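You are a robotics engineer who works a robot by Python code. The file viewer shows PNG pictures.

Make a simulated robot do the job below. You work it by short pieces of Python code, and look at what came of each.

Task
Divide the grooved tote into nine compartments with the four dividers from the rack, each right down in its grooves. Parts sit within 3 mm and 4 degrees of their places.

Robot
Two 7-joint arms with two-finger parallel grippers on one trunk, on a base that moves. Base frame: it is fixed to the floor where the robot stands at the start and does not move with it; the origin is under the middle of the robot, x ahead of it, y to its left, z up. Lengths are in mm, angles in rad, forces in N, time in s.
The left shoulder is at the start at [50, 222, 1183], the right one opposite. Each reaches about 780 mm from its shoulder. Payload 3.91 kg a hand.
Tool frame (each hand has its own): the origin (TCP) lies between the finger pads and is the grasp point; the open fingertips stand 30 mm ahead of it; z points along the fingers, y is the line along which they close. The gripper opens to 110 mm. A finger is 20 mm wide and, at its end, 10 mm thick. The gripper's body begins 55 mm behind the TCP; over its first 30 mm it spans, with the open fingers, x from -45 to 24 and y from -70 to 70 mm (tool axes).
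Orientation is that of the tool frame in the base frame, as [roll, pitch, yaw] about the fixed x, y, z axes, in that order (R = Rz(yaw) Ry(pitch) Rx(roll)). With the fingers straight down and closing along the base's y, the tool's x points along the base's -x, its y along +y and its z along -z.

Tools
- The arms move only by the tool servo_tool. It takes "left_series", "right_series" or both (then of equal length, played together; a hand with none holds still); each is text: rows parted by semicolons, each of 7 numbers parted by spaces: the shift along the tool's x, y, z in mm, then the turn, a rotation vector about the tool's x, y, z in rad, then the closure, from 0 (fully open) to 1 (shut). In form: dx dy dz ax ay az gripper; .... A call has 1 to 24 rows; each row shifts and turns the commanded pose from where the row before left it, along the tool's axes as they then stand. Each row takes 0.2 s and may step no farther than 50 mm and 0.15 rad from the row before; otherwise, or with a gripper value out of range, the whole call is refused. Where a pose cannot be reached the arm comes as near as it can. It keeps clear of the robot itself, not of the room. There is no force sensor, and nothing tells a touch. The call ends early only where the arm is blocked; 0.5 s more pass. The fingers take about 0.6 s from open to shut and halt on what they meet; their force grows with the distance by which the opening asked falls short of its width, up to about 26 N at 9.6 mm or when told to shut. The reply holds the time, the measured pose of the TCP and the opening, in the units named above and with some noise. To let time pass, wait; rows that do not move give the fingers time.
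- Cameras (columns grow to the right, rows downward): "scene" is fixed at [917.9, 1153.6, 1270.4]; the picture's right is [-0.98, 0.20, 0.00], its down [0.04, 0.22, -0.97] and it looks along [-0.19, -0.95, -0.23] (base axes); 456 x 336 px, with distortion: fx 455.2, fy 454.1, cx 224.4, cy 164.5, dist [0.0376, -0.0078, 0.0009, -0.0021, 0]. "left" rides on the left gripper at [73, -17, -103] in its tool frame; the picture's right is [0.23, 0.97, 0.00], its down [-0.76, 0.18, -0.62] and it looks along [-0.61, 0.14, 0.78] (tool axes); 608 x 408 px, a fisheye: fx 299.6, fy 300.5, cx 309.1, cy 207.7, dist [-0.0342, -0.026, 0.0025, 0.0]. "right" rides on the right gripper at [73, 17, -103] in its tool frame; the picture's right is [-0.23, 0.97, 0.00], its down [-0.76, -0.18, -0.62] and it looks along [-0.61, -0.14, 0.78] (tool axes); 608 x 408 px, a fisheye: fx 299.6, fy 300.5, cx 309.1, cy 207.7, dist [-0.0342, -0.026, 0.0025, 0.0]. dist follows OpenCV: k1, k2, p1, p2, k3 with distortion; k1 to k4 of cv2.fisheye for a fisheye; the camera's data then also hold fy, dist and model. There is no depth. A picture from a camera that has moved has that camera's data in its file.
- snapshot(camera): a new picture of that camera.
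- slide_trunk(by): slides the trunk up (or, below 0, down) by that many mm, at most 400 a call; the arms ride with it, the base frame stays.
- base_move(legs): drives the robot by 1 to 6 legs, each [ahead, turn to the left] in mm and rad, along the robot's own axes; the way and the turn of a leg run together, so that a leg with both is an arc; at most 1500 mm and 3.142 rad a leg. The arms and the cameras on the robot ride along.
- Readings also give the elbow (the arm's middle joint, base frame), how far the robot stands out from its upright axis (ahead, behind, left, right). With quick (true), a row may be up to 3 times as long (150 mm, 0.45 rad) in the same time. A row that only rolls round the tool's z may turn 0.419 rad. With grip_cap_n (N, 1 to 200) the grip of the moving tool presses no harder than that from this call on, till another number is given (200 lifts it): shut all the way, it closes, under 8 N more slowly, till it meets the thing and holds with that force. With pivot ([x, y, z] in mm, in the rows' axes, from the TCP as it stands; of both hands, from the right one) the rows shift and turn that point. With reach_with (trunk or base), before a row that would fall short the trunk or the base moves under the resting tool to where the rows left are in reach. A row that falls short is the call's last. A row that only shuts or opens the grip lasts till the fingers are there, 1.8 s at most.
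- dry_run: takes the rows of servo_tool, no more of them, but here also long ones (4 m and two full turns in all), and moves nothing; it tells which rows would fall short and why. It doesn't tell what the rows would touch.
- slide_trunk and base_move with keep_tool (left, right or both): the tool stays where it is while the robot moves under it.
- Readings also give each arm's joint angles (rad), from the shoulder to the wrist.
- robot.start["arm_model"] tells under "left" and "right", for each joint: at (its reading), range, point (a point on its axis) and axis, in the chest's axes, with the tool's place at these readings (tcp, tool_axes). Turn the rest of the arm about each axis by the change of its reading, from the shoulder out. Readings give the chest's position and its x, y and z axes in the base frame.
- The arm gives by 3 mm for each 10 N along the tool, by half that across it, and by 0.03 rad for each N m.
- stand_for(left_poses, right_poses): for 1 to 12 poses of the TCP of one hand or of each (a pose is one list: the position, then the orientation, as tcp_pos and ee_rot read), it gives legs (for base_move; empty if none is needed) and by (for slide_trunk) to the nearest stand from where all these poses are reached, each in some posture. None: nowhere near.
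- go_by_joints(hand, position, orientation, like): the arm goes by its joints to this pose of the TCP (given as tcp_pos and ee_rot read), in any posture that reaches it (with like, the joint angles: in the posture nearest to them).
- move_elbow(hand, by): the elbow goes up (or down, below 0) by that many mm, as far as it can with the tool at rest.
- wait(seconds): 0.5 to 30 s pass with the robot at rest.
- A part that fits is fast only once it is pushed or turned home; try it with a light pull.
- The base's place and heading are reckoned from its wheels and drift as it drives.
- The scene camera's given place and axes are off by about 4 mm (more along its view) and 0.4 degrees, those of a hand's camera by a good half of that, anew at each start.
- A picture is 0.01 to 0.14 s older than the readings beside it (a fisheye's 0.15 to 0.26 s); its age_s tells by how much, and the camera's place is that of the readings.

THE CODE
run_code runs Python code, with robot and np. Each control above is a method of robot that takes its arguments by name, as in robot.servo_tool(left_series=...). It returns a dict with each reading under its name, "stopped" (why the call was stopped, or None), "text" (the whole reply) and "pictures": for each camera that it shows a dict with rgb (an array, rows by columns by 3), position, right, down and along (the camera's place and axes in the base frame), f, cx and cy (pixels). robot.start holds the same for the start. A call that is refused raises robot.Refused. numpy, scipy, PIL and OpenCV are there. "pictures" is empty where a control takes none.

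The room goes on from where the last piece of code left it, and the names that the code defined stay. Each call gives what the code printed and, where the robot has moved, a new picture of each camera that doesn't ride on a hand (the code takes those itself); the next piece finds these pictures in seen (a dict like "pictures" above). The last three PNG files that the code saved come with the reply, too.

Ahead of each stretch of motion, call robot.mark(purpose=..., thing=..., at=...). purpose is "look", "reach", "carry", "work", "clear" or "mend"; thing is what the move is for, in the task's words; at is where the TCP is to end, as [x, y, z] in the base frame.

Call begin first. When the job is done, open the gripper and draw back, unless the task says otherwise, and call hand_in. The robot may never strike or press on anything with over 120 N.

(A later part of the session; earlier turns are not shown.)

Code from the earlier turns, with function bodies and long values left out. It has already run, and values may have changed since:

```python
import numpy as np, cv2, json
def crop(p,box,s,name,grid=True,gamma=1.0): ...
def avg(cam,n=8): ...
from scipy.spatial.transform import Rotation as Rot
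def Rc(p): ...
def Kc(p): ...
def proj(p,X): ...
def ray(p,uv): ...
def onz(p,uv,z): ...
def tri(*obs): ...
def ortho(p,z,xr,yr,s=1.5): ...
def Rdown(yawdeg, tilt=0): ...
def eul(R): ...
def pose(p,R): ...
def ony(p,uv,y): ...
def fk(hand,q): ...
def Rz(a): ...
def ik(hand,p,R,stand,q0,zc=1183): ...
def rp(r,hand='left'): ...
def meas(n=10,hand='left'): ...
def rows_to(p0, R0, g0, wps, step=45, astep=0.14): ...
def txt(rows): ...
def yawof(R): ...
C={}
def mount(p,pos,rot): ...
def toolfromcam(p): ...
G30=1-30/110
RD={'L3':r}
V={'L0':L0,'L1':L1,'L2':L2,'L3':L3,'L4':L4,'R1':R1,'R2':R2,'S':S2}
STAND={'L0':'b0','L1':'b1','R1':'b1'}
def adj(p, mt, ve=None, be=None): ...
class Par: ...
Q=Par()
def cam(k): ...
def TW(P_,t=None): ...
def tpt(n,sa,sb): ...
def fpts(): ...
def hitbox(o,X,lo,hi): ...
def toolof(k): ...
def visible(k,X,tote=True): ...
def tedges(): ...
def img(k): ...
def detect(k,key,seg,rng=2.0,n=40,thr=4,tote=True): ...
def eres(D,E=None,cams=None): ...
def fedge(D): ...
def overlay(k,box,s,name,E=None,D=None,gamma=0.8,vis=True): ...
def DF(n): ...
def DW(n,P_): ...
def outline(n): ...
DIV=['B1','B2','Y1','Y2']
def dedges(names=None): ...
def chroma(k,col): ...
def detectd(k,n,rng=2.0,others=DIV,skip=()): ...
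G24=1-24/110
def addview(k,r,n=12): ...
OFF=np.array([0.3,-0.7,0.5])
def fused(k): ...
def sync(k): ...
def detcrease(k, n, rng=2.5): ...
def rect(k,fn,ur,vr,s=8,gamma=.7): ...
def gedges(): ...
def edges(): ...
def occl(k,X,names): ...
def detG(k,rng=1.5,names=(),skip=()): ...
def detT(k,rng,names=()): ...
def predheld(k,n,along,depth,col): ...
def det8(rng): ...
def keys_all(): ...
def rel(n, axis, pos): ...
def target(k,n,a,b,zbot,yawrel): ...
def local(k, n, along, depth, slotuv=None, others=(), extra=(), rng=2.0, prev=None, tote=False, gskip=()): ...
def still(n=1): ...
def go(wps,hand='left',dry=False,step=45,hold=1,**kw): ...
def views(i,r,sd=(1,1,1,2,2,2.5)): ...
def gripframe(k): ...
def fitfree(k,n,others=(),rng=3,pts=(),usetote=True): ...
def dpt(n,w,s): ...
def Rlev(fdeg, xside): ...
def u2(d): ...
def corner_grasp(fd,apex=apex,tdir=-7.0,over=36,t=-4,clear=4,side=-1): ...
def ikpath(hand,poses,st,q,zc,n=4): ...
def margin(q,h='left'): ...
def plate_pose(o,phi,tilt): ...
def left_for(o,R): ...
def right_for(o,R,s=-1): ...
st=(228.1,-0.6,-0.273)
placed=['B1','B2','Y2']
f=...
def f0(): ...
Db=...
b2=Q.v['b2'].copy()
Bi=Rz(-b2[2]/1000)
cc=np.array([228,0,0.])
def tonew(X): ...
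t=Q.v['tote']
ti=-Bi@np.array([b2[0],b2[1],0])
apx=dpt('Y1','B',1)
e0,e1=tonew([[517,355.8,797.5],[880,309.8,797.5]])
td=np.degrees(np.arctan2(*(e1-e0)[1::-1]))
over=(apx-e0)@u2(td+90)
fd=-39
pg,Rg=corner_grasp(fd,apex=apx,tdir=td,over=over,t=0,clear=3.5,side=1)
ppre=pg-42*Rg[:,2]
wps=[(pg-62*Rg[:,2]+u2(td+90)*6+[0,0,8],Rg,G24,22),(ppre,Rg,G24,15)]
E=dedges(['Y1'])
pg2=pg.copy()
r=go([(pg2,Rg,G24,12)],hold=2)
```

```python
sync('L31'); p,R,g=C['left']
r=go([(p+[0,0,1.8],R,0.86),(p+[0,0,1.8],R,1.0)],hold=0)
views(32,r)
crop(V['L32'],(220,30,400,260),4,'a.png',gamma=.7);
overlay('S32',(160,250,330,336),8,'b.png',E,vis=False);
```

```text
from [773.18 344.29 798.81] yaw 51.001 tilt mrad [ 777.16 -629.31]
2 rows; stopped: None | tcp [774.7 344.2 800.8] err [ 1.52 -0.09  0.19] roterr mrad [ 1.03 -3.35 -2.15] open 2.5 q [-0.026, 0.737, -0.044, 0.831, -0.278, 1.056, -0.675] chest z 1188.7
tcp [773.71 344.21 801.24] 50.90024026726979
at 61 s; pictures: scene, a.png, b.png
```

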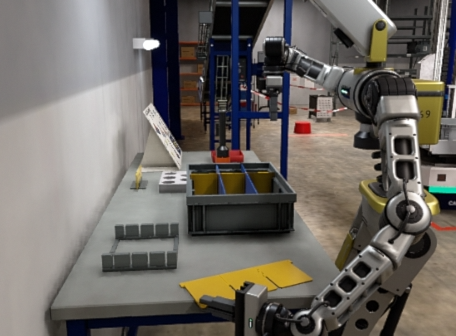

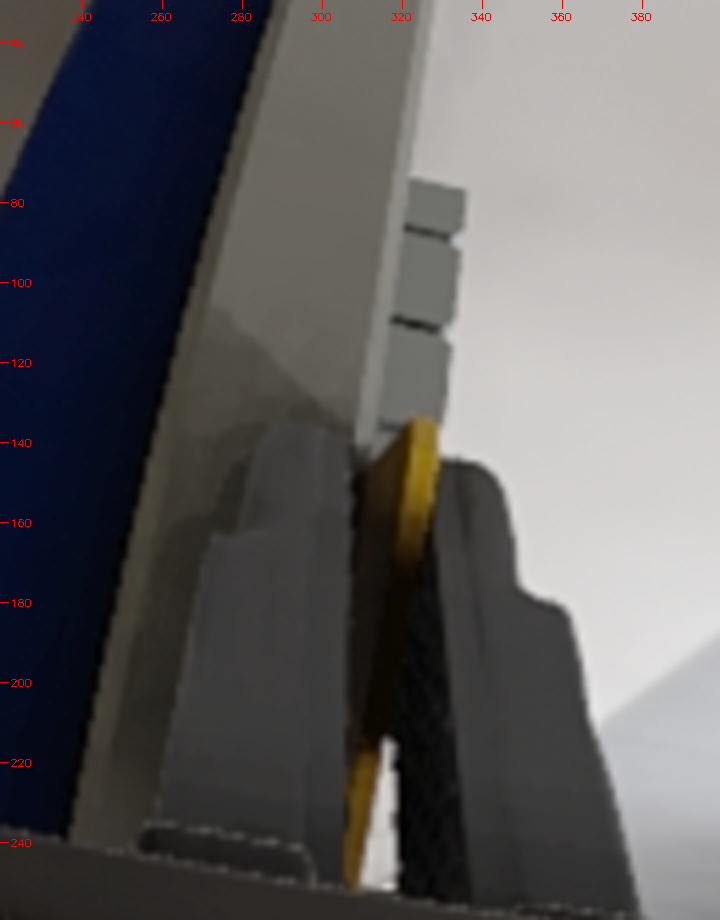

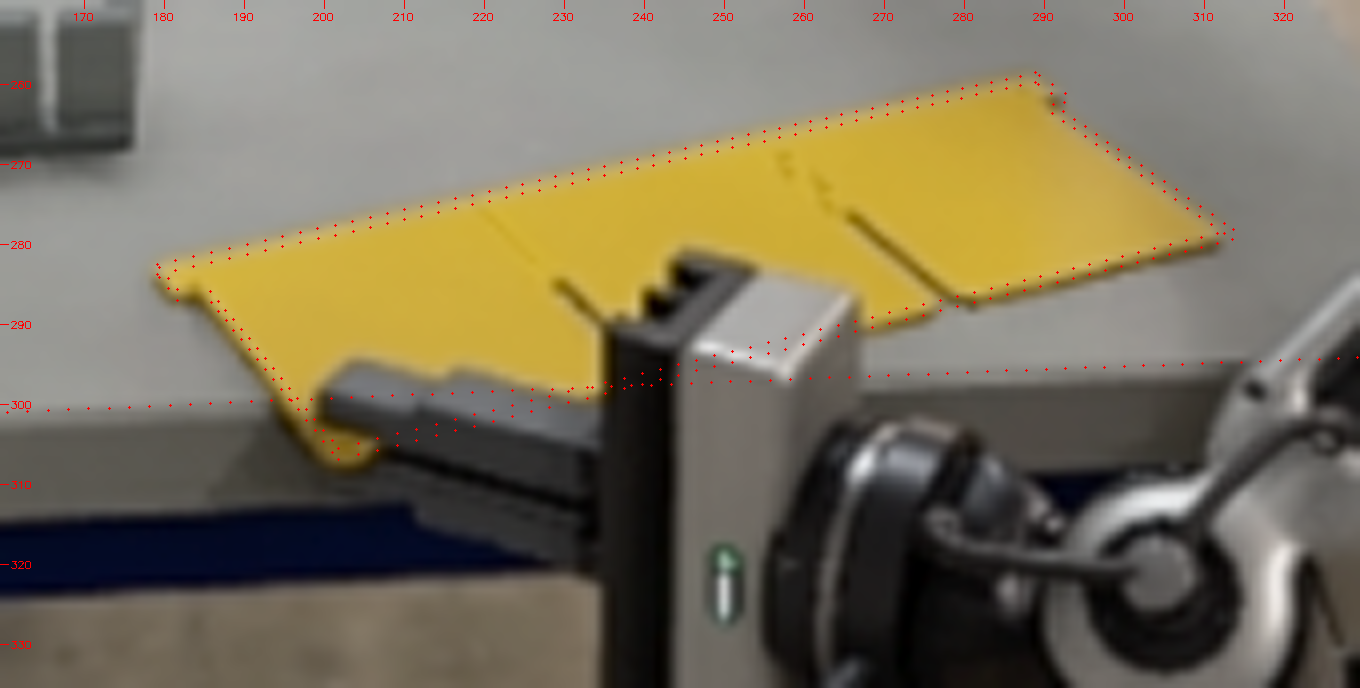

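```python
pL0,RL0=fused('L32'); oP0,RP0=DF('Y1'); oP0=oP0.copy(); oP0[2]=pL0[2]
def plate_from_left(p,R): M=R@RL0.T; return p+M@(oP0-pL0),M@RP0
def setpose(n,o,R,sd=(3,3,3,1,30,30)):
    # general pose with the plate's own parameters
    Q.add(n,np.zeros(6),sd); BASE[n]=(np.array(o,float),R.copy())
BASE={}
_DF=DF
def DF(n):
    if n in BASE:
        o,R=BASE[n]; v=Q.v[n]; return o+R@v[:3], R@Rot.from_rotvec([v[4]/1000,v[5]/1000,np.radians(v[3])]).as_matrix()
    return _DF(n)
sync('L32'); p,R,g=C['left']
robot.mark(purpose="mend",thing="fallen yellow divider",at=[745,50,1010])
r=go([(p+[0,0,8],R,1,8),(p+[0,-4,45],R,1,15)],hold=1)
views(33,r)
setpose('Yp33',*plate_from_left(*fused('L33')))
overlay('S33',(160,220,330,336),8,'b.png',dedges(['Yp33']),vis=False);
overlay('R33',(500,0,608,170),6,'c.png',dedges(['Yp33']),vis=False);
```

```text
from [773.71 344.21 801.24] yaw 50.9 tilt mrad [ 776.04 -630.68]
5 rows; stopped: None | tcp [774.  339.7 847.4] err [ 0.29 -0.51  1.16] roterr mrad [-1.32  9.44 -0.37] open 2.6 q [-0.183, 0.819, 0.031, 1.114, -0.234, 0.892, -0.597] chest z 1188.7
tcp [774.2  339.91 848.  ] 50.93860702189537
at 63 s; pictures: scene, b.png, c.png
```

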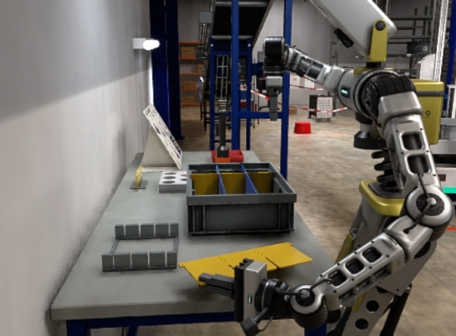

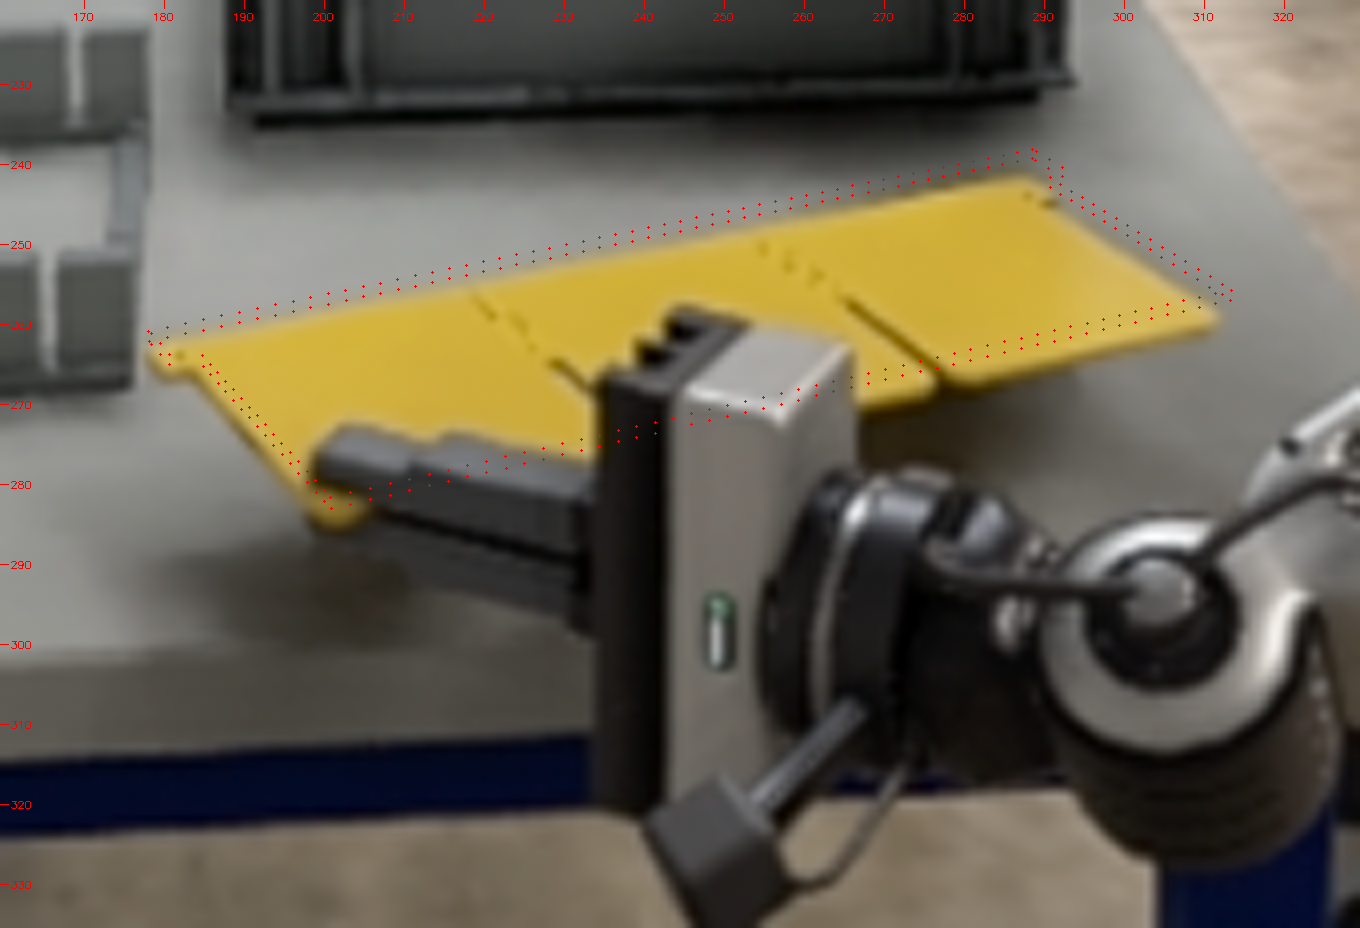

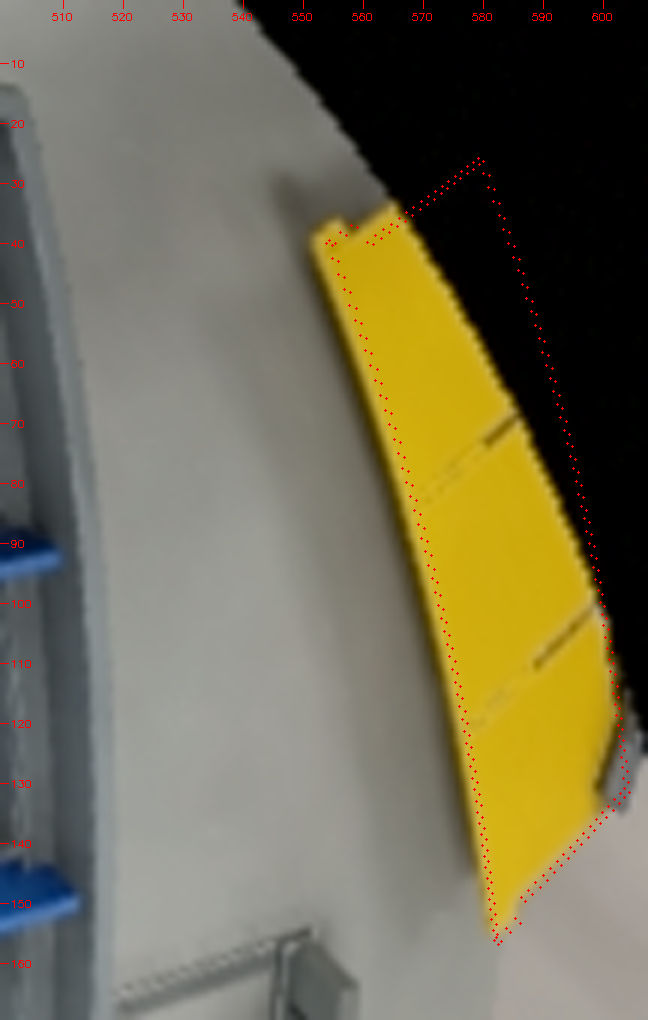

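```python
oP0=oP0; 
def plate_pose(o,phi,tilt):
    R=Rz(np.radians(phi))@RP0@Rot.from_rotvec([np.radians(-tilt),0,0]).as_matrix(); return np.array(o,float),R
def left_for(o,R): M=R@RP0.T; return o+M@(pL0-oP0),M@RL0
qLn=np.array(r['left_joint angles']); qRn=np.array(r['right_joint angles']); pRn,RRn=rp(r,'right')
gv=TW([0,61.3,0])[0]; yawT=Q.v['tote'][2]+180
for phi,tilt,o in [(-28,25,(620,-30,1070)),(-30,30,(625,-40,1075)),(-35,25,(630,-40,1060))]:
    o,R=plate_pose(o,phi,tilt); print('plate up axis',R[:,2])
    pl,Rl=left_for(o,R); ol=ikpath('left',[fused('L33'),(pL0+[0,-30,140],RL0),(pl,Rl),(pl-80*Rl[:,2],Rl)],st,qLn,1189,3)
    print(phi,tilt,'L',pl.round(),[round(float(x[1]),1) for x in ol],ol[0][0],ol[1][0],round(margin(ol[1][0]),2),ol[1][2].round(), 'wrist',(pl-190*Rl[:,2]).round())
    pr,Rr=right_for(o,R); orr=ikpath('right',[(pRn,RRn),(pr-70*Rr[:,2],Rr),(pr,Rr),((gv[0],gv[1],1030),Rdown(yawT)),((gv[0],gv[1],890),Rdown(yawT))],st,qRn,1189,4)
    print('    R',[round(float(x[1]),1) for x in orr],orr[1][0],round(margin(orr[1][0],'right'),2),orr[1][2].round(),orr[2][0],orr[3][0])
oH,RH=plate_pose((625,-40,1075),-30,30); plH,RlH=left_for(oH,RH)
sync('L33')
wl=[(pL0+[0,-20,120],RL0,1,28),(pL0+[-3,-70,175],Rot.from_rotvec(0.2*Rot.from_matrix(RlH@RL0.T).as_rotvec()).as_matrix()@RL0,1,28),(plH,RlH,1,28)]
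go(wl,dry=True)
prH,RrH=right_for(oH,RH); C['right']=(pRn,RRn,0.0)
go([(prH-75*RrH[:,2],RrH,G30),(prH,RrH,G30)],hand='right',dry=True)
```

```text
plate up axis [-0.23 -0.88  0.42]
-28 25 L [ 749.   43. 1022.] [0.0, 0.0, 0.0] [-0.43  0.94  0.23  1.54 -0.21  0.62 -0.45] [ 0.13  0.72 -0.36  1.75 -0.22  0.55 -0.28] 0.77 [435. 370. 965.] wrist [671. 204. 958.]
    R [0.0, 0.0, 0.0, 0.0] [ 1.13  0.49 -1.23  1.91 -1.53  0.72 -1.97] 0.6 [ 424. -413. 1080.] [ 1.64  0.35 -1.55  1.73 -1.5   1.6  -1.91] [ 1.45  0.32 -1.78  1.66 -1.71  1.33 -1.92]
plate up axis [-0.25 -0.83  0.5 ]
-30 30 L [ 755.   24. 1018.] [0.0, 0.0, 0.0] [-0.43  0.94  0.23  1.54 -0.21  0.62 -0.45] [ 0.19  0.63 -0.39  1.66 -0.2   0.61 -0.27] 0.85 [443. 345. 952.] wrist [681. 182. 943.]
    R [0.0, 0.0, 0.0, 0.0] [ 1.21  0.5  -1.25  1.91 -1.56  0.79 -1.87] 0.6 [ 429. -417. 1098.] [ 1.64  0.35 -1.55  1.73 -1.5   1.6  -1.91] [ 1.45  0.32 -1.78  1.66 -1.71  1.33 -1.92]
plate up axis [-0.33 -0.84  0.42]
-35 25 L [ 767.   17. 1012.] [0.0, 0.0, 0.0] [-0.43  0.94  0.23  1.54 -0.21  0.62 -0.45] [ 0.31  0.67 -0.49  1.56 -0.26  0.69 -0.2 ] 0.95 [471. 348. 967.] wrist [709. 186. 948.]
    R [0.0, 0.0, 0.0, 0.0] [ 1.14  0.52 -1.27  1.94 -1.69  0.65 -1.79] 0.57 [ 417. -421. 1081.] [ 1.64  0.35 -1.56  1.73 -1.5   1.6  -1.91] [ 1.45  0.32 -1.79  1.66 -1.71  1.33 -1.92]
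from [774.2  339.91 848.  ] yaw 50.939 tilt mrad [ 776.46 -630.15]
16 every row is in reach
10 every row is in reach
at 63 s; pictures: scene
```

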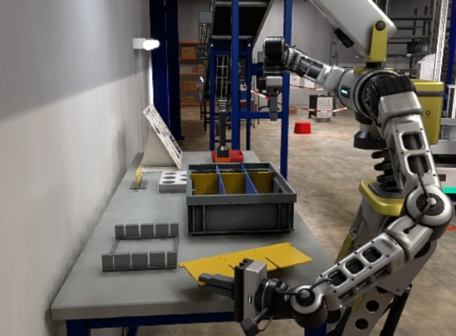

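```python
def go2(wl,wr,hold=2):
    rl=rows_to(*C['left'],wl); rr=rows_to(*C['right'],wr); n=max(len(rl),len(rr))+hold
    def pad(rows,g): return rows+[np.r_[np.zeros(6),g]]*(n-len(rows))
    return dict(left_series=txt(pad(rl,wl[-1][2])),right_series=txt(pad(rr,wr[-1][2]))),n
prePR=prH-100*RrH[:,2]
N=16; wr=[]
rv=Rot.from_matrix(RRn.T@RrH).as_rotvec()
for i in range(1,N+1):
    f=i/N; wr.append((pRn+(prePR-pRn)*f,RRn@Rot.from_rotvec(rv*f).as_matrix(),G30*f))
a,n=go2(wl,wr,3); print(n,robot.dry_run(**a)['text'])
robot.mark(purpose="mend",thing="fallen yellow divider",at=[float(v) for v in plH])
r=robot.servo_tool(**a); print(r['text'])
C['left']=(plH,RlH,1.0); C['right']=(prePR,RrH,G30)
views(34,r)
print('left err',rp(r)[0]-plH,'right err',rp(r,'right')[0]-prePR)
setpose('Yp34',*plate_from_left(*fused('L34')))
overlay('S34',(170,90,330,220),8,'a.png',dedges(['Yp34']),vis=False);
overlay('R34',(160,0,460,280),3.6,'b.png',dedges(['Yp34']),vis=False);
overlay('L34',(200,60,400,280),4,'c.png',dedges(['Yp34']),vis=False);
```

```text
19 every row is in reach
time_s: 66.7
left_tcp_pos: [754.3, 24.2, 1017.6]
left_ee_rot: [1.142, 0.303, 0.297]
left_opening: 2.6
left_joint angles: [0.188, 0.628, -0.394, 1.658, -0.204, 0.616, -0.279]
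left_elbow: [443.7, 345.4, 952.7]
right_tcp_pos: [606.0, -105.6, 1114.9]
right_ee_rot: [2.096, 0.004, 2.853]
right_opening: 29.9
right_joint angles: [1.452, 0.803, -1.361, 2.021, -1.148, 0.75, -2.086]
right_elbow: [373.8, -478.4, 1167.6]
left joints allow a turn about the tool's z of: [3.316, -4.014]
right joints allow a turn about the tool's z of: [6.283, -1.047]
trunk travel left (down, up): [-431.0, 52.0]
robot x, y, heading: [226.2, 1.5, -0.273]
stands out: [526.0, 293.0, 462.0, 486.0]
chest position: [228.3, -1.2, 1189.0]
chest axes: [[0.9631, -0.2692, 0.0], [0.2692, 0.9631, -0.0001], [0.0001, 0.0001, 1.0]]
tcp [ 753.7    23.42 1017.51] 17.090577736279634
left err [-0.66  0.16 -0.47] right err [ 0.87  0.77 -0.1 ]
at 67 s; pictures: scene, a.png, b.png, c.png
```

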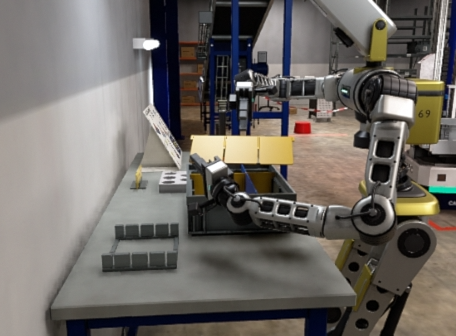

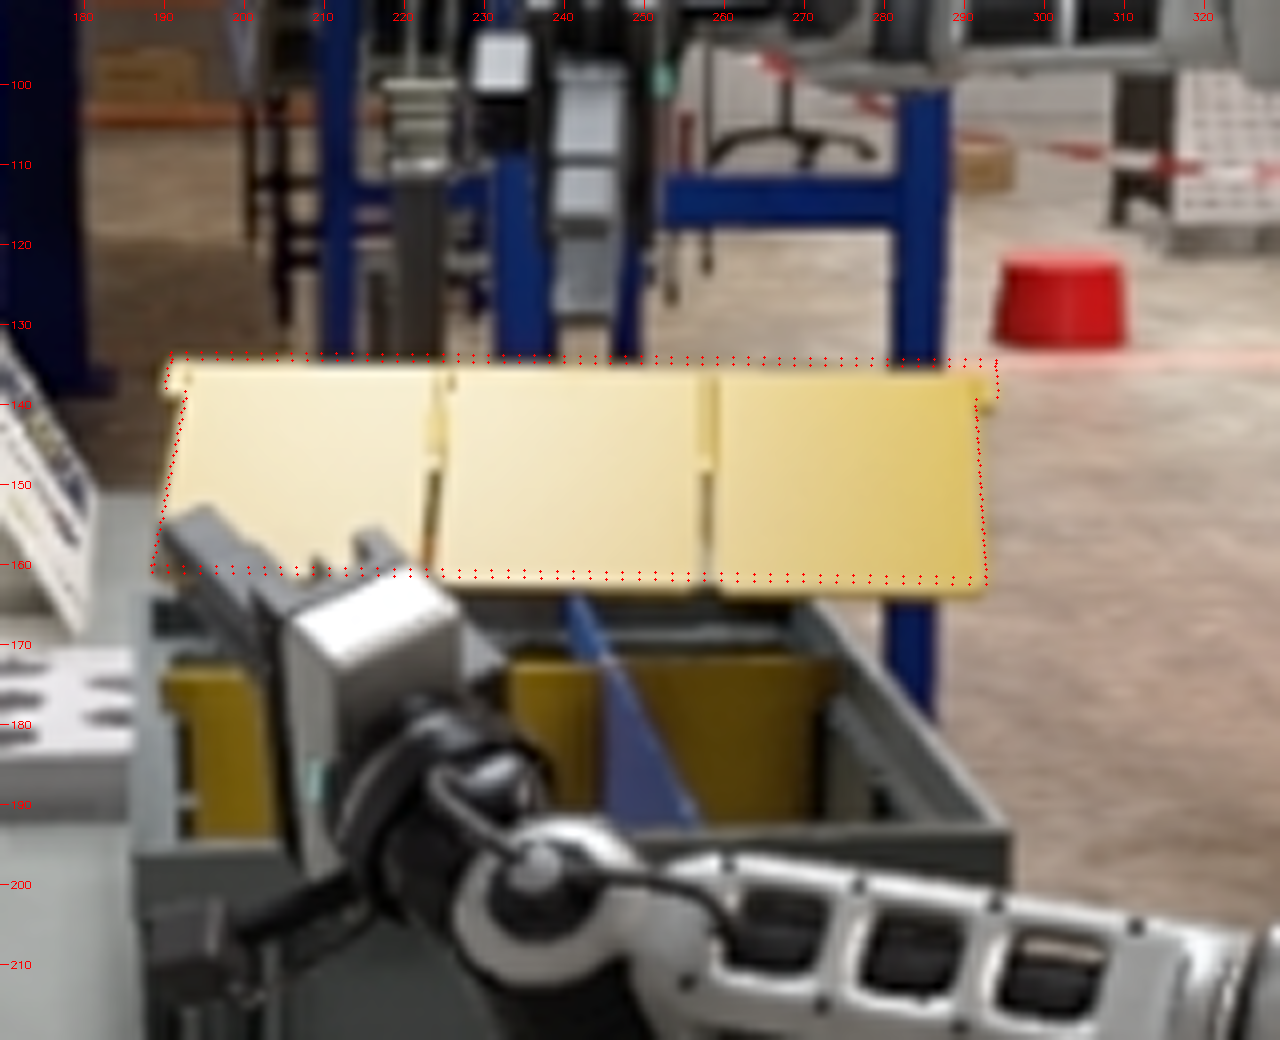

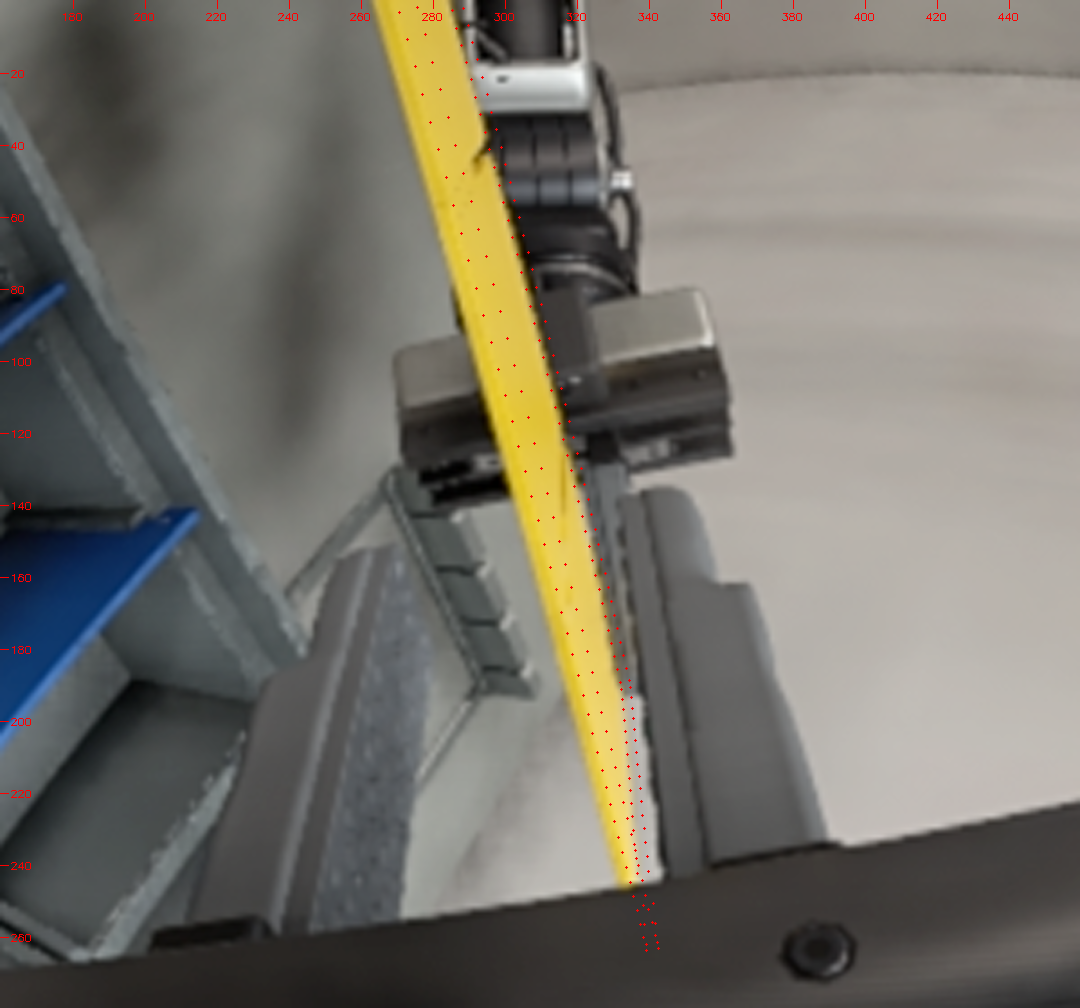

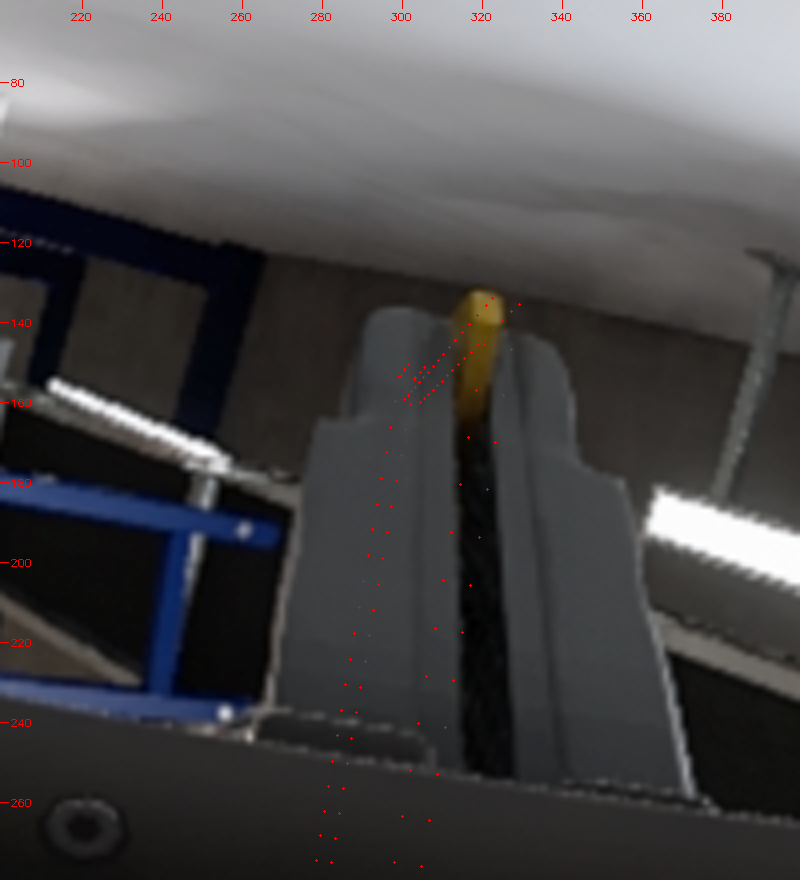

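```python
crop(V['R34'],(260,10,340,160),7,'a.png',gamma=1.0);
def fusedR(k):
    p1,R1=rp(RD[k],'right'); p2,R2=toolof(k); p2=p2-R2@(OFF*[1,-1,1])
    return (p1+p2)/2, Rot.from_matrix([R1,R2]).mean().as_matrix()
print(fusedR('R34')[0],rp(RD['R34'],'right')[0],toolof('R34')[0])
Q.sd['eR34']=np.array([.6,.6,.6,1.1,1.1,1.1])
def fitplate(n,kR,kS,pts=(),rngs=(4,2,1.25)):
    for rng in rngs:
        Dp=detectd(kR,n,rng,others=[])+[{**d,'w':0.5} for d in detectd(kS,n,min(rng,2),others=[])]
        def f():
            e=np.concatenate([e*d['w']/(0.35*np.sqrt(max(1,len(e)/4))) for e,d in zip(eres(Dp,dedges([n])),Dp)])
            for k,X,uv,s in pts: e=np.r_[e,(proj(cam(k),DW(n,X))[0]-uv)/s]
            return e
        Q.solve(f,[n,'e'+kR],loss='soft_l1')
    Q.show([n,'e'+kR]); print([(d['k'],d['key'][1],len(e),round(float(np.median(e)),2)) for d,e in zip(Dp,eres(Dp,dedges([n])))],f()[-2*len(pts):] if pts else '')
Q.v['Yp34'][1]=-3.5
print(DF('Yp34')[1][:,1])
Q.sd['Yp34']=np.array([2,4,2,1,30,10.])
fitplate('Yp34','R34','S34',pts=[('S34',[44.85,0,-80],(223.4,154.5),1.5),('S34',[-44.85,0,-80],(257.8,155.5),1.5)])
overlay('R34',(240,0,400,280),3.6,'b.png',dedges(['Yp34']),vis=False);
overlay('S34',(170,110,330,190),8,'c.png',dedges(['Yp34']),vis=False);
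```

```text
[ 606.18 -105.34 1114.84] [ 606.  -105.6 1114.9] [ 606.29 -104.24 1115.13]
[0.14 0.48 0.87]
Yp34 [ 0.79 -3.36 -1.71  0.16  5.05 -0.94] +- [0.78 0.56 0.96 0.12 2.82 7.38]
eR34 [ 0.13  0.01  0.21 -0.04 -0.25 -0.06] +- [0.59 0.59 0.57 1.09 1.09 1.09]
[('R34', 'top', 31, -0.0), ('R34', 'bot', 37, -0.25), ('R34', 'e+', 10, 0.18), ('S34', 'top', 44, -0.19), ('S34', 'bot', 31, -0.43), ('S34', 'e+', 9, -0.76), ('S34', 'e-', 14, -0.37)] [-0.2   0.18 -0.04 -0.12]
at 67 s; pictures: a.png, b.png, c.png
```

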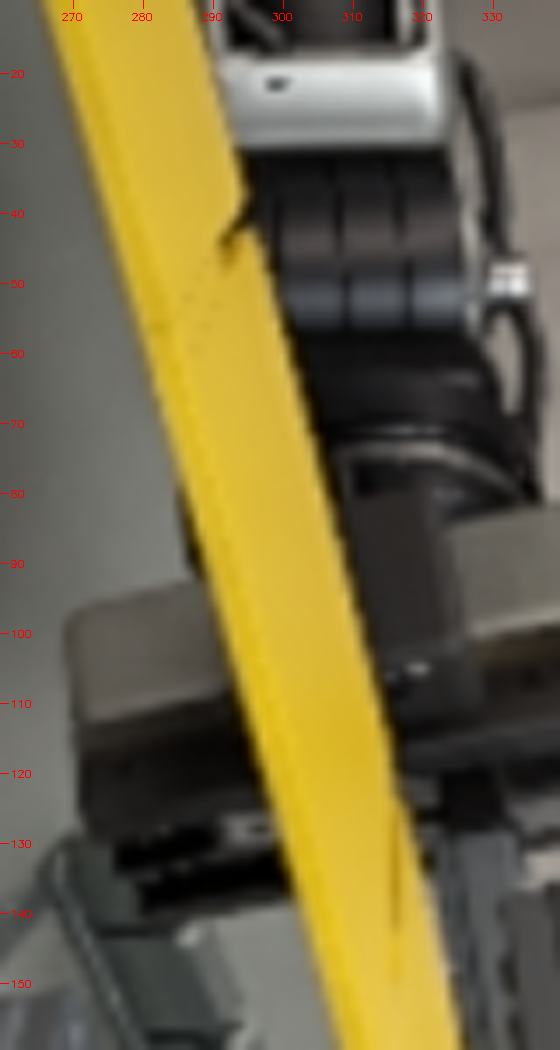

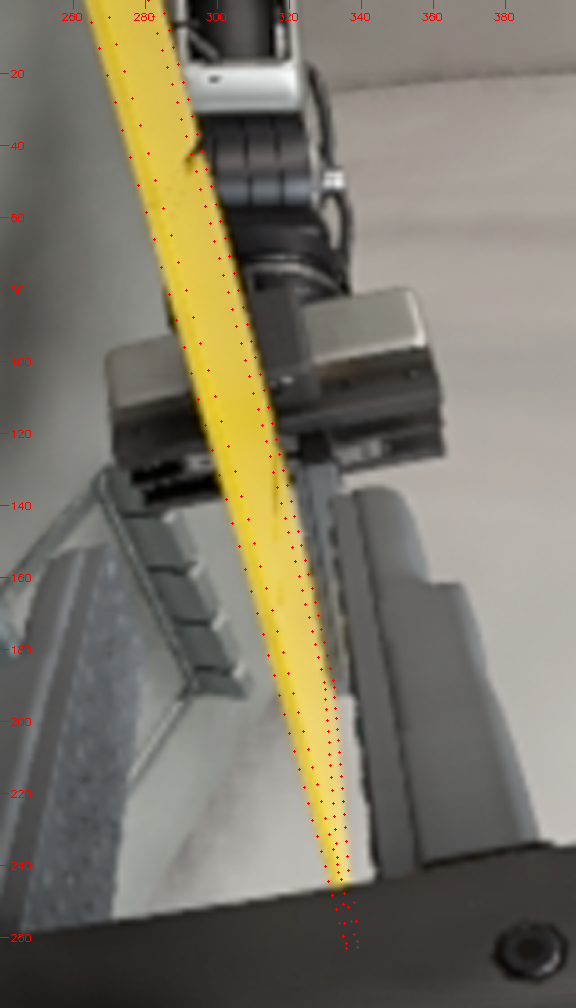

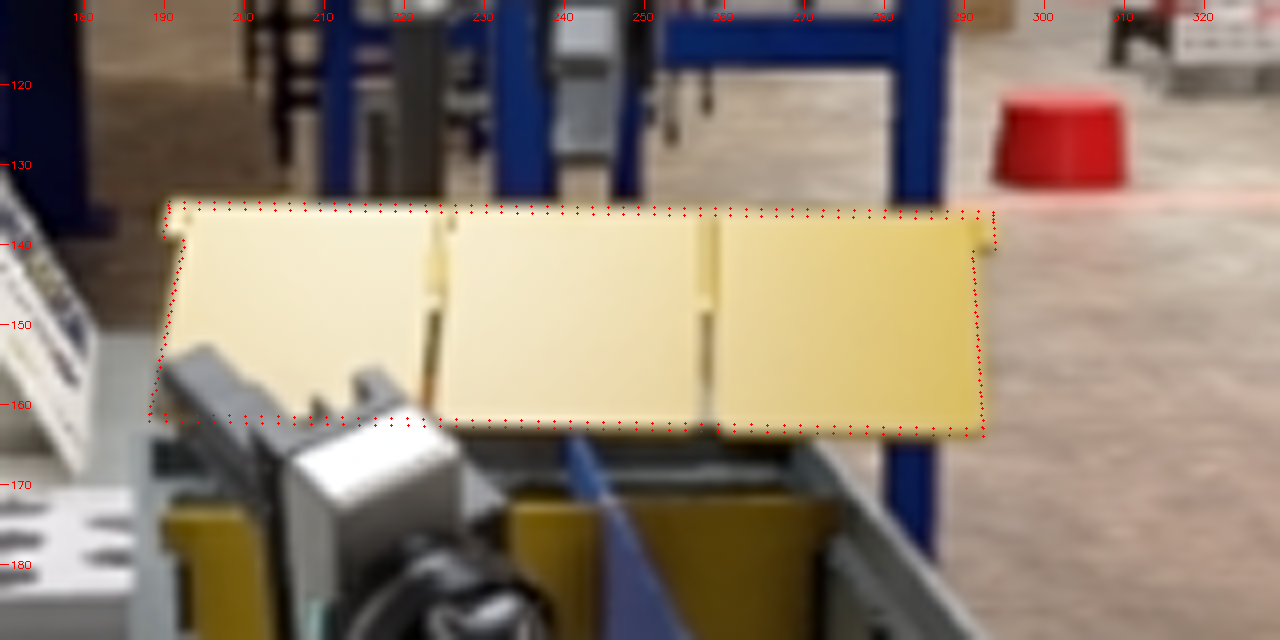

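```python
def syncR(k):
    p,R=fusedR(k); C['right']=(p,R,C['right'][2]); print('from',p)
syncR('R34')
prH,RrH=right_for(*DF('Yp34')); print(prH)
robot.mark(purpose="mend",thing="fallen yellow divider",at=[float(v) for v in prH])
wps=[(prH-65*RrH[:,2],RrH,G30,20),(prH,RrH,G30,20)]
go(wps,hand='right',dry=True)
r=go(wps,hand='right',hold=3)
views(35,r); Q.sd['eR35']=np.array([.6,.6,.6,1.1,1.1,1.1])
setpose('Yp35',*DF('Yp34'),sd=(1.5,2,1.5,.4,8,6))
fitplate('Yp35','R35','S35')
p_,R_=fusedR('R35'); o_,Rp_=DF('Yp35'); print('plate origin in tool',R_.T@(o_-p_),'rot',1000*Rot.from_matrix(R_.T@right_for(o_,Rp_)[1]).as_rotvec())
overlay('R35',(190,0,400,280),3.8,'b.png',dedges(['Yp35']),vis=False);
overlay('S35',(170,100,330,190),8,'c.png',dedges(['Yp35']),vis=False);
```

```text
from [ 606.18 -105.34 1114.84]
[ 629.29  -24.36 1060.35]
6 every row is in reach
9 rows; stopped: None | tcp [ 627.9  -25.1 1059.3] err [-1.39 -0.74 -1.05] roterr mrad [0.94 3.77 1.6 ] open 29.9 q [1.419, 0.543, -1.496, 1.918, -1.401, 0.585, -1.911] chest z 1183.1
tcp [ 753.44   23.22 1017.16] 17.161820532729898
Yp35 [-0.04 -1.16  0.78  0.17 -0.37 -0.15] +- [0.7  0.51 0.87 0.13 2.43 5.21]
eR35 [ 0.07  0.25  0.27  0.04 -0.12  0.05] +- [0.6  0.58 0.57 1.08 1.09 1.09]
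[('R35', 'top', 15, -0.07), ('R35', 'bot', 32, 0.04), ('S35', 'top', 38, -0.31), ('S35', 'bot', 31, -0.36), ('S35', 'e+', 9, -0.53), ('S35', 'e-', 14, -0.54)] 
plate origin in tool [ -0.82   1.   -20.23] rot [-1.   -3.66 -5.08]
at 69 s; pictures: scene, b.png, c.png
```

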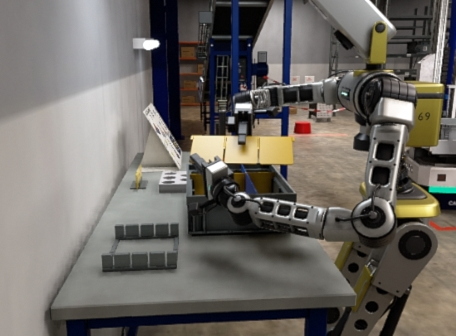

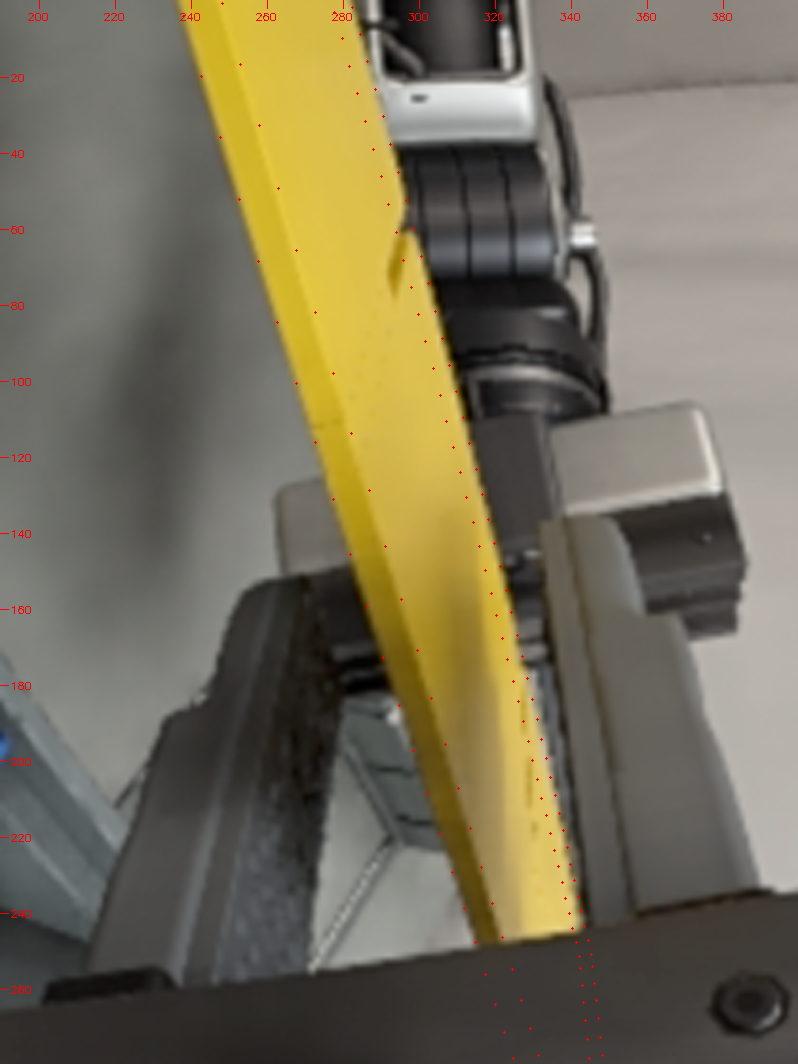

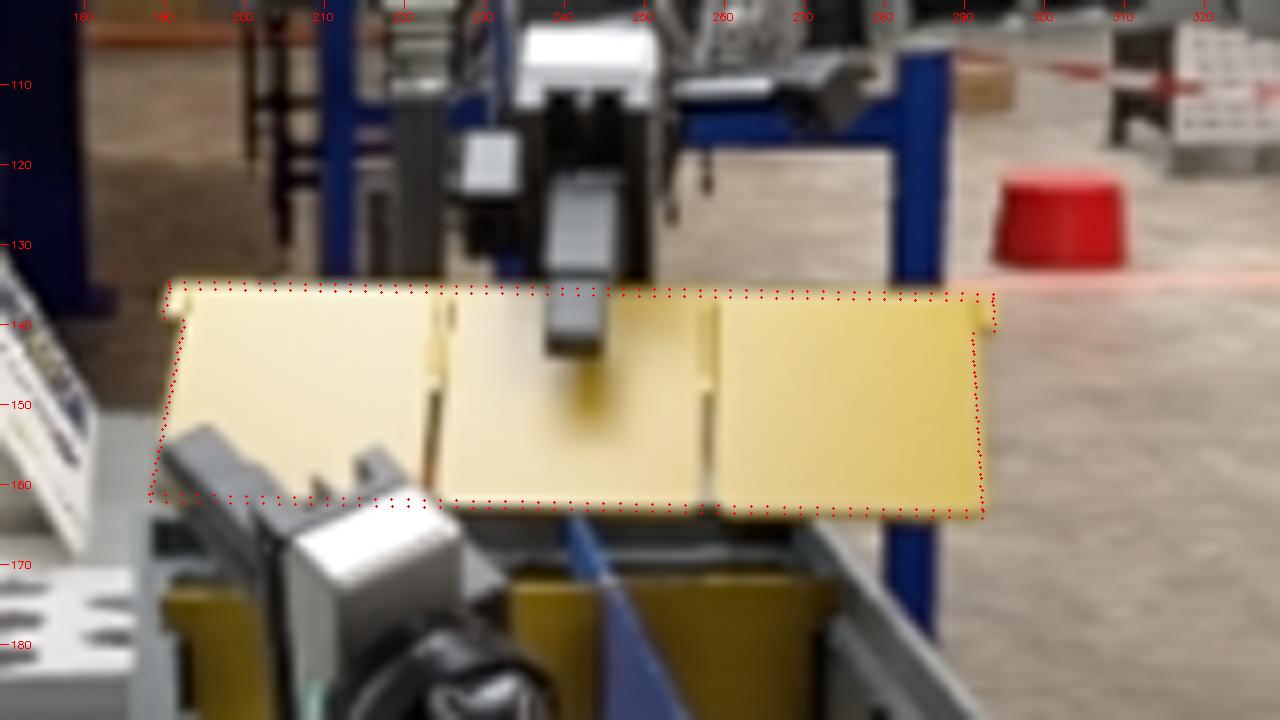

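```python
syncR('R35'); p,R,g=C['right']
r=go([(p+R[:,1]*0.7,R,0.87),(p+R[:,1]*0.7,R,1.0)],hand='right',hold=0)
print(r['left_opening'],r['right_opening'])
views(36,r)
crop(V['R36'],(220,0,380,280),3.6,'a.png',gamma=1.0);
```

```text
from [ 627.96  -25.59 1058.72]
2 rows; stopped: None | tcp [ 629.3  -24.9 1060.4] err [1.24 0.36 1.07] roterr mrad [ 1.46 -6.34  3.6 ] open 2.5 q [1.419, 0.541, -1.494, 1.918, -1.403, 0.583, -1.911] chest z 1183.1
2.8 2.5
tcp [ 753.5    23.33 1016.66] 17.213171418277255
at 70 s; pictures: scene, a.png
```

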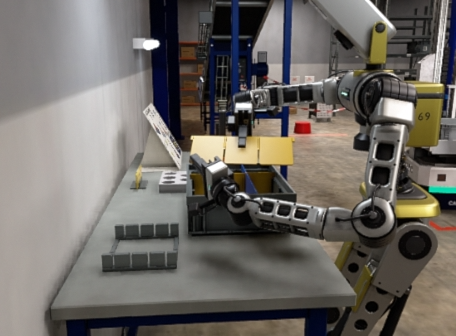

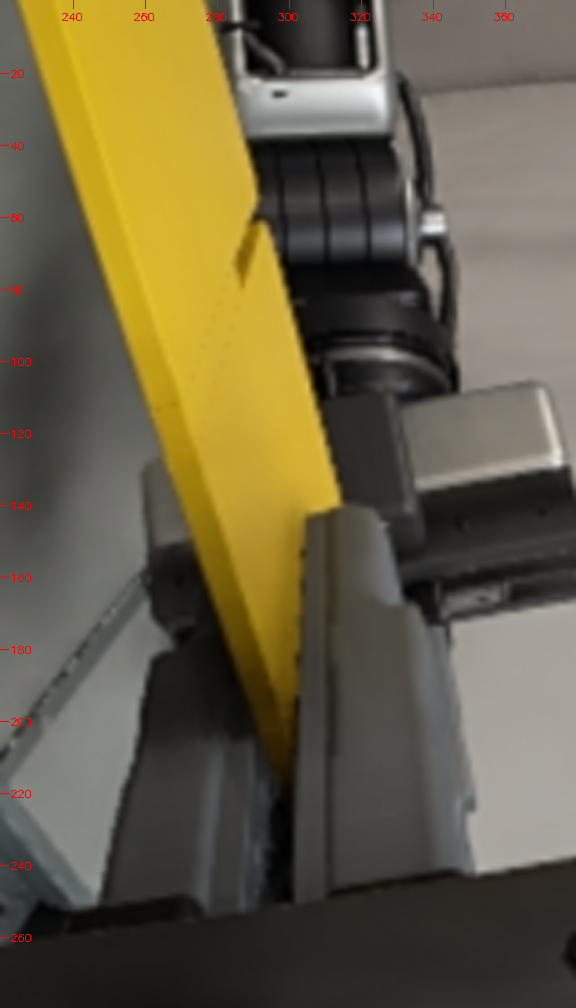

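```python
sync('L36'); p,R,g=C['left']
pb=p-55*R[:,2]
robot.mark(purpose="clear",thing="fallen yellow divider",at=[float(v) for v in pb])
r=go([(p,R,G30),(pb,R,G30,28)],hold=0)
print(r['right_opening'])
C['right']=(rp(r,'right')[0],rp(r,'right')[1],1.0)
addview('R37',r,4)
C['right']=(*fusedR('R37'),1.0)
Rt=Rdown(yawT); gv=TW([0,61.3,0])[0]; print(gv,yawT)
pR,RR,_=C['right']; rv=Rot.from_matrix(RR.T@Rt).as_rotvec(); wr=[]
N=12
for i in range(1,N+1):
    f=i/N; wr.append((pR+(np.array([gv[0],gv[1]+3,1042])-pR)*f,RR@Rot.from_rotvec(rv*f).as_matrix(),1.0))
wr+=[((gv[0],gv[1],1013),Rt,1.0,15)]
wl=[((590,300,950),Rlev(-52,1),G30,28)]
a,n=go2(wl,wr,3); print(n,robot.dry_run(**a)['text'])
crop(V['R37'],(220,0,380,280),3,'a.png',gamma=1.0);
```

```text
from [ 753.5    23.33 1016.66] yaw 17.213 tilt mrad [ 386.59 -832.57]
3 rows; stopped: None | tcp [730.   69.5 994.9] err [-2.23  0.38  0.06] roterr mrad [-0.35 -0.54  0.73] open 30.7 q [0.026, 0.696, -0.288, 1.696, -0.164, 0.719, -0.304] chest z 1183.1
2.6
[ 616.1  -138.33  916.58] 172.66075908509944
17 every row is in reach
at 71 s; pictures: scene, a.png
```

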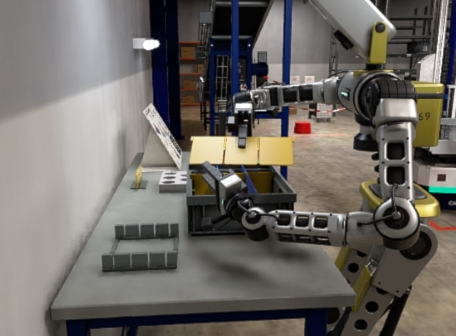

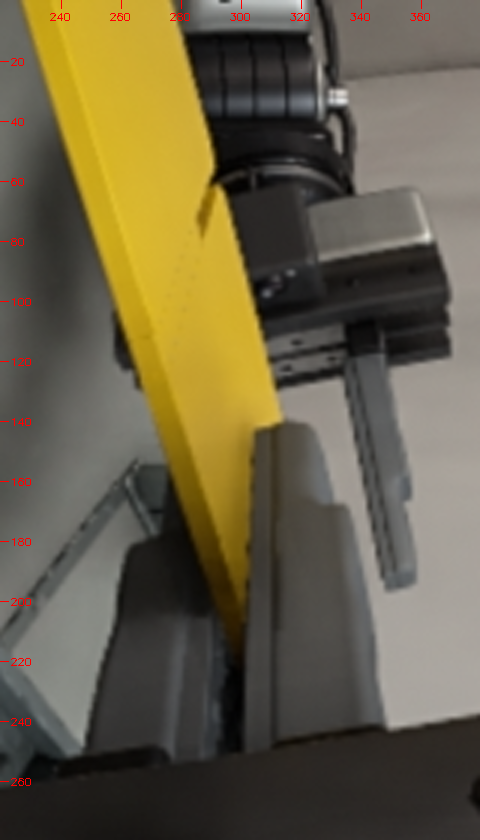

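```python
robot.mark(purpose="carry",thing="second yellow divider",at=[float(gv[0]),float(gv[1]),893])
r=robot.servo_tool(**a); print(r['text'])
C['left']=(np.array([590,300,950.]),Rlev(-52,1),G30); C['right']=(np.array([gv[0],gv[1],1013]),Rt,1.0)
addview('R38',r,16); addview('S38',r); Q.sd['eR38']=np.array([1,1,1,2,2,2.5])
p_,R_=fusedR('R38'); print(p_,yawof(R_),R_[:2,2]*1000)
_fused=fused
def fused(k): return fusedR(k) if k[0]=='R' else _fused(k)
predheld('R38','Yh38',-0.8,20.2,'Y')
overlay('R38',(20,0,590,280),2.45,'a.png',{**dedges(['Yh38','B2','B1','Y2']),**tedges(),**gedges()});
crop(V['R38'],(230,30,320,140),7,'b.png',gamma=1.5);
overlay('S38',(180,125,300,215),11,'c.png',{**dedges(['Yh38'])},vis=False);
```

```text
time_s: 74.5
left_tcp_pos: [592.3, 300.3, 948.5]
left_ee_rot: [1.567, 0.0, 0.662]
left_opening: 30.7
left_joint angles: [-1.035, 0.658, 0.654, 1.909, -0.36, 0.951, -0.419]
left_elbow: [206.1, 433.5, 1053.8]
right_tcp_pos: [614.7, -136.2, 1012.7]
right_ee_rot: [3.139, 0.002, 3.007]
right_opening: 2.6
right_joint angles: [1.805, 0.335, -1.782, 1.733, -1.372, 1.401, -1.922]
right_elbow: [464.4, -378.9, 1245.6]
left joints allow a turn about the tool's z of: [3.142, -3.491]
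right joints allow a turn about the tool's z of: [5.411, -1.047]
trunk travel left (down, up): [-425.0, 57.0]
robot x, y, heading: [226.2, 1.4, -0.273]
stands out: [457.0, 293.0, 557.0, 360.0]
chest position: [228.7, -0.9, 1184.1]
chest axes: [[0.9631, -0.2692, -0.0001], [0.2692, 0.9631, 0.0], [0.0, 0.0, 1.0]]
[ 615.04 -136.37 1013.  ] 172.29261361394794 [1.26 3.18]
at 75 s; pictures: scene, a.png, b.png, c.png
```

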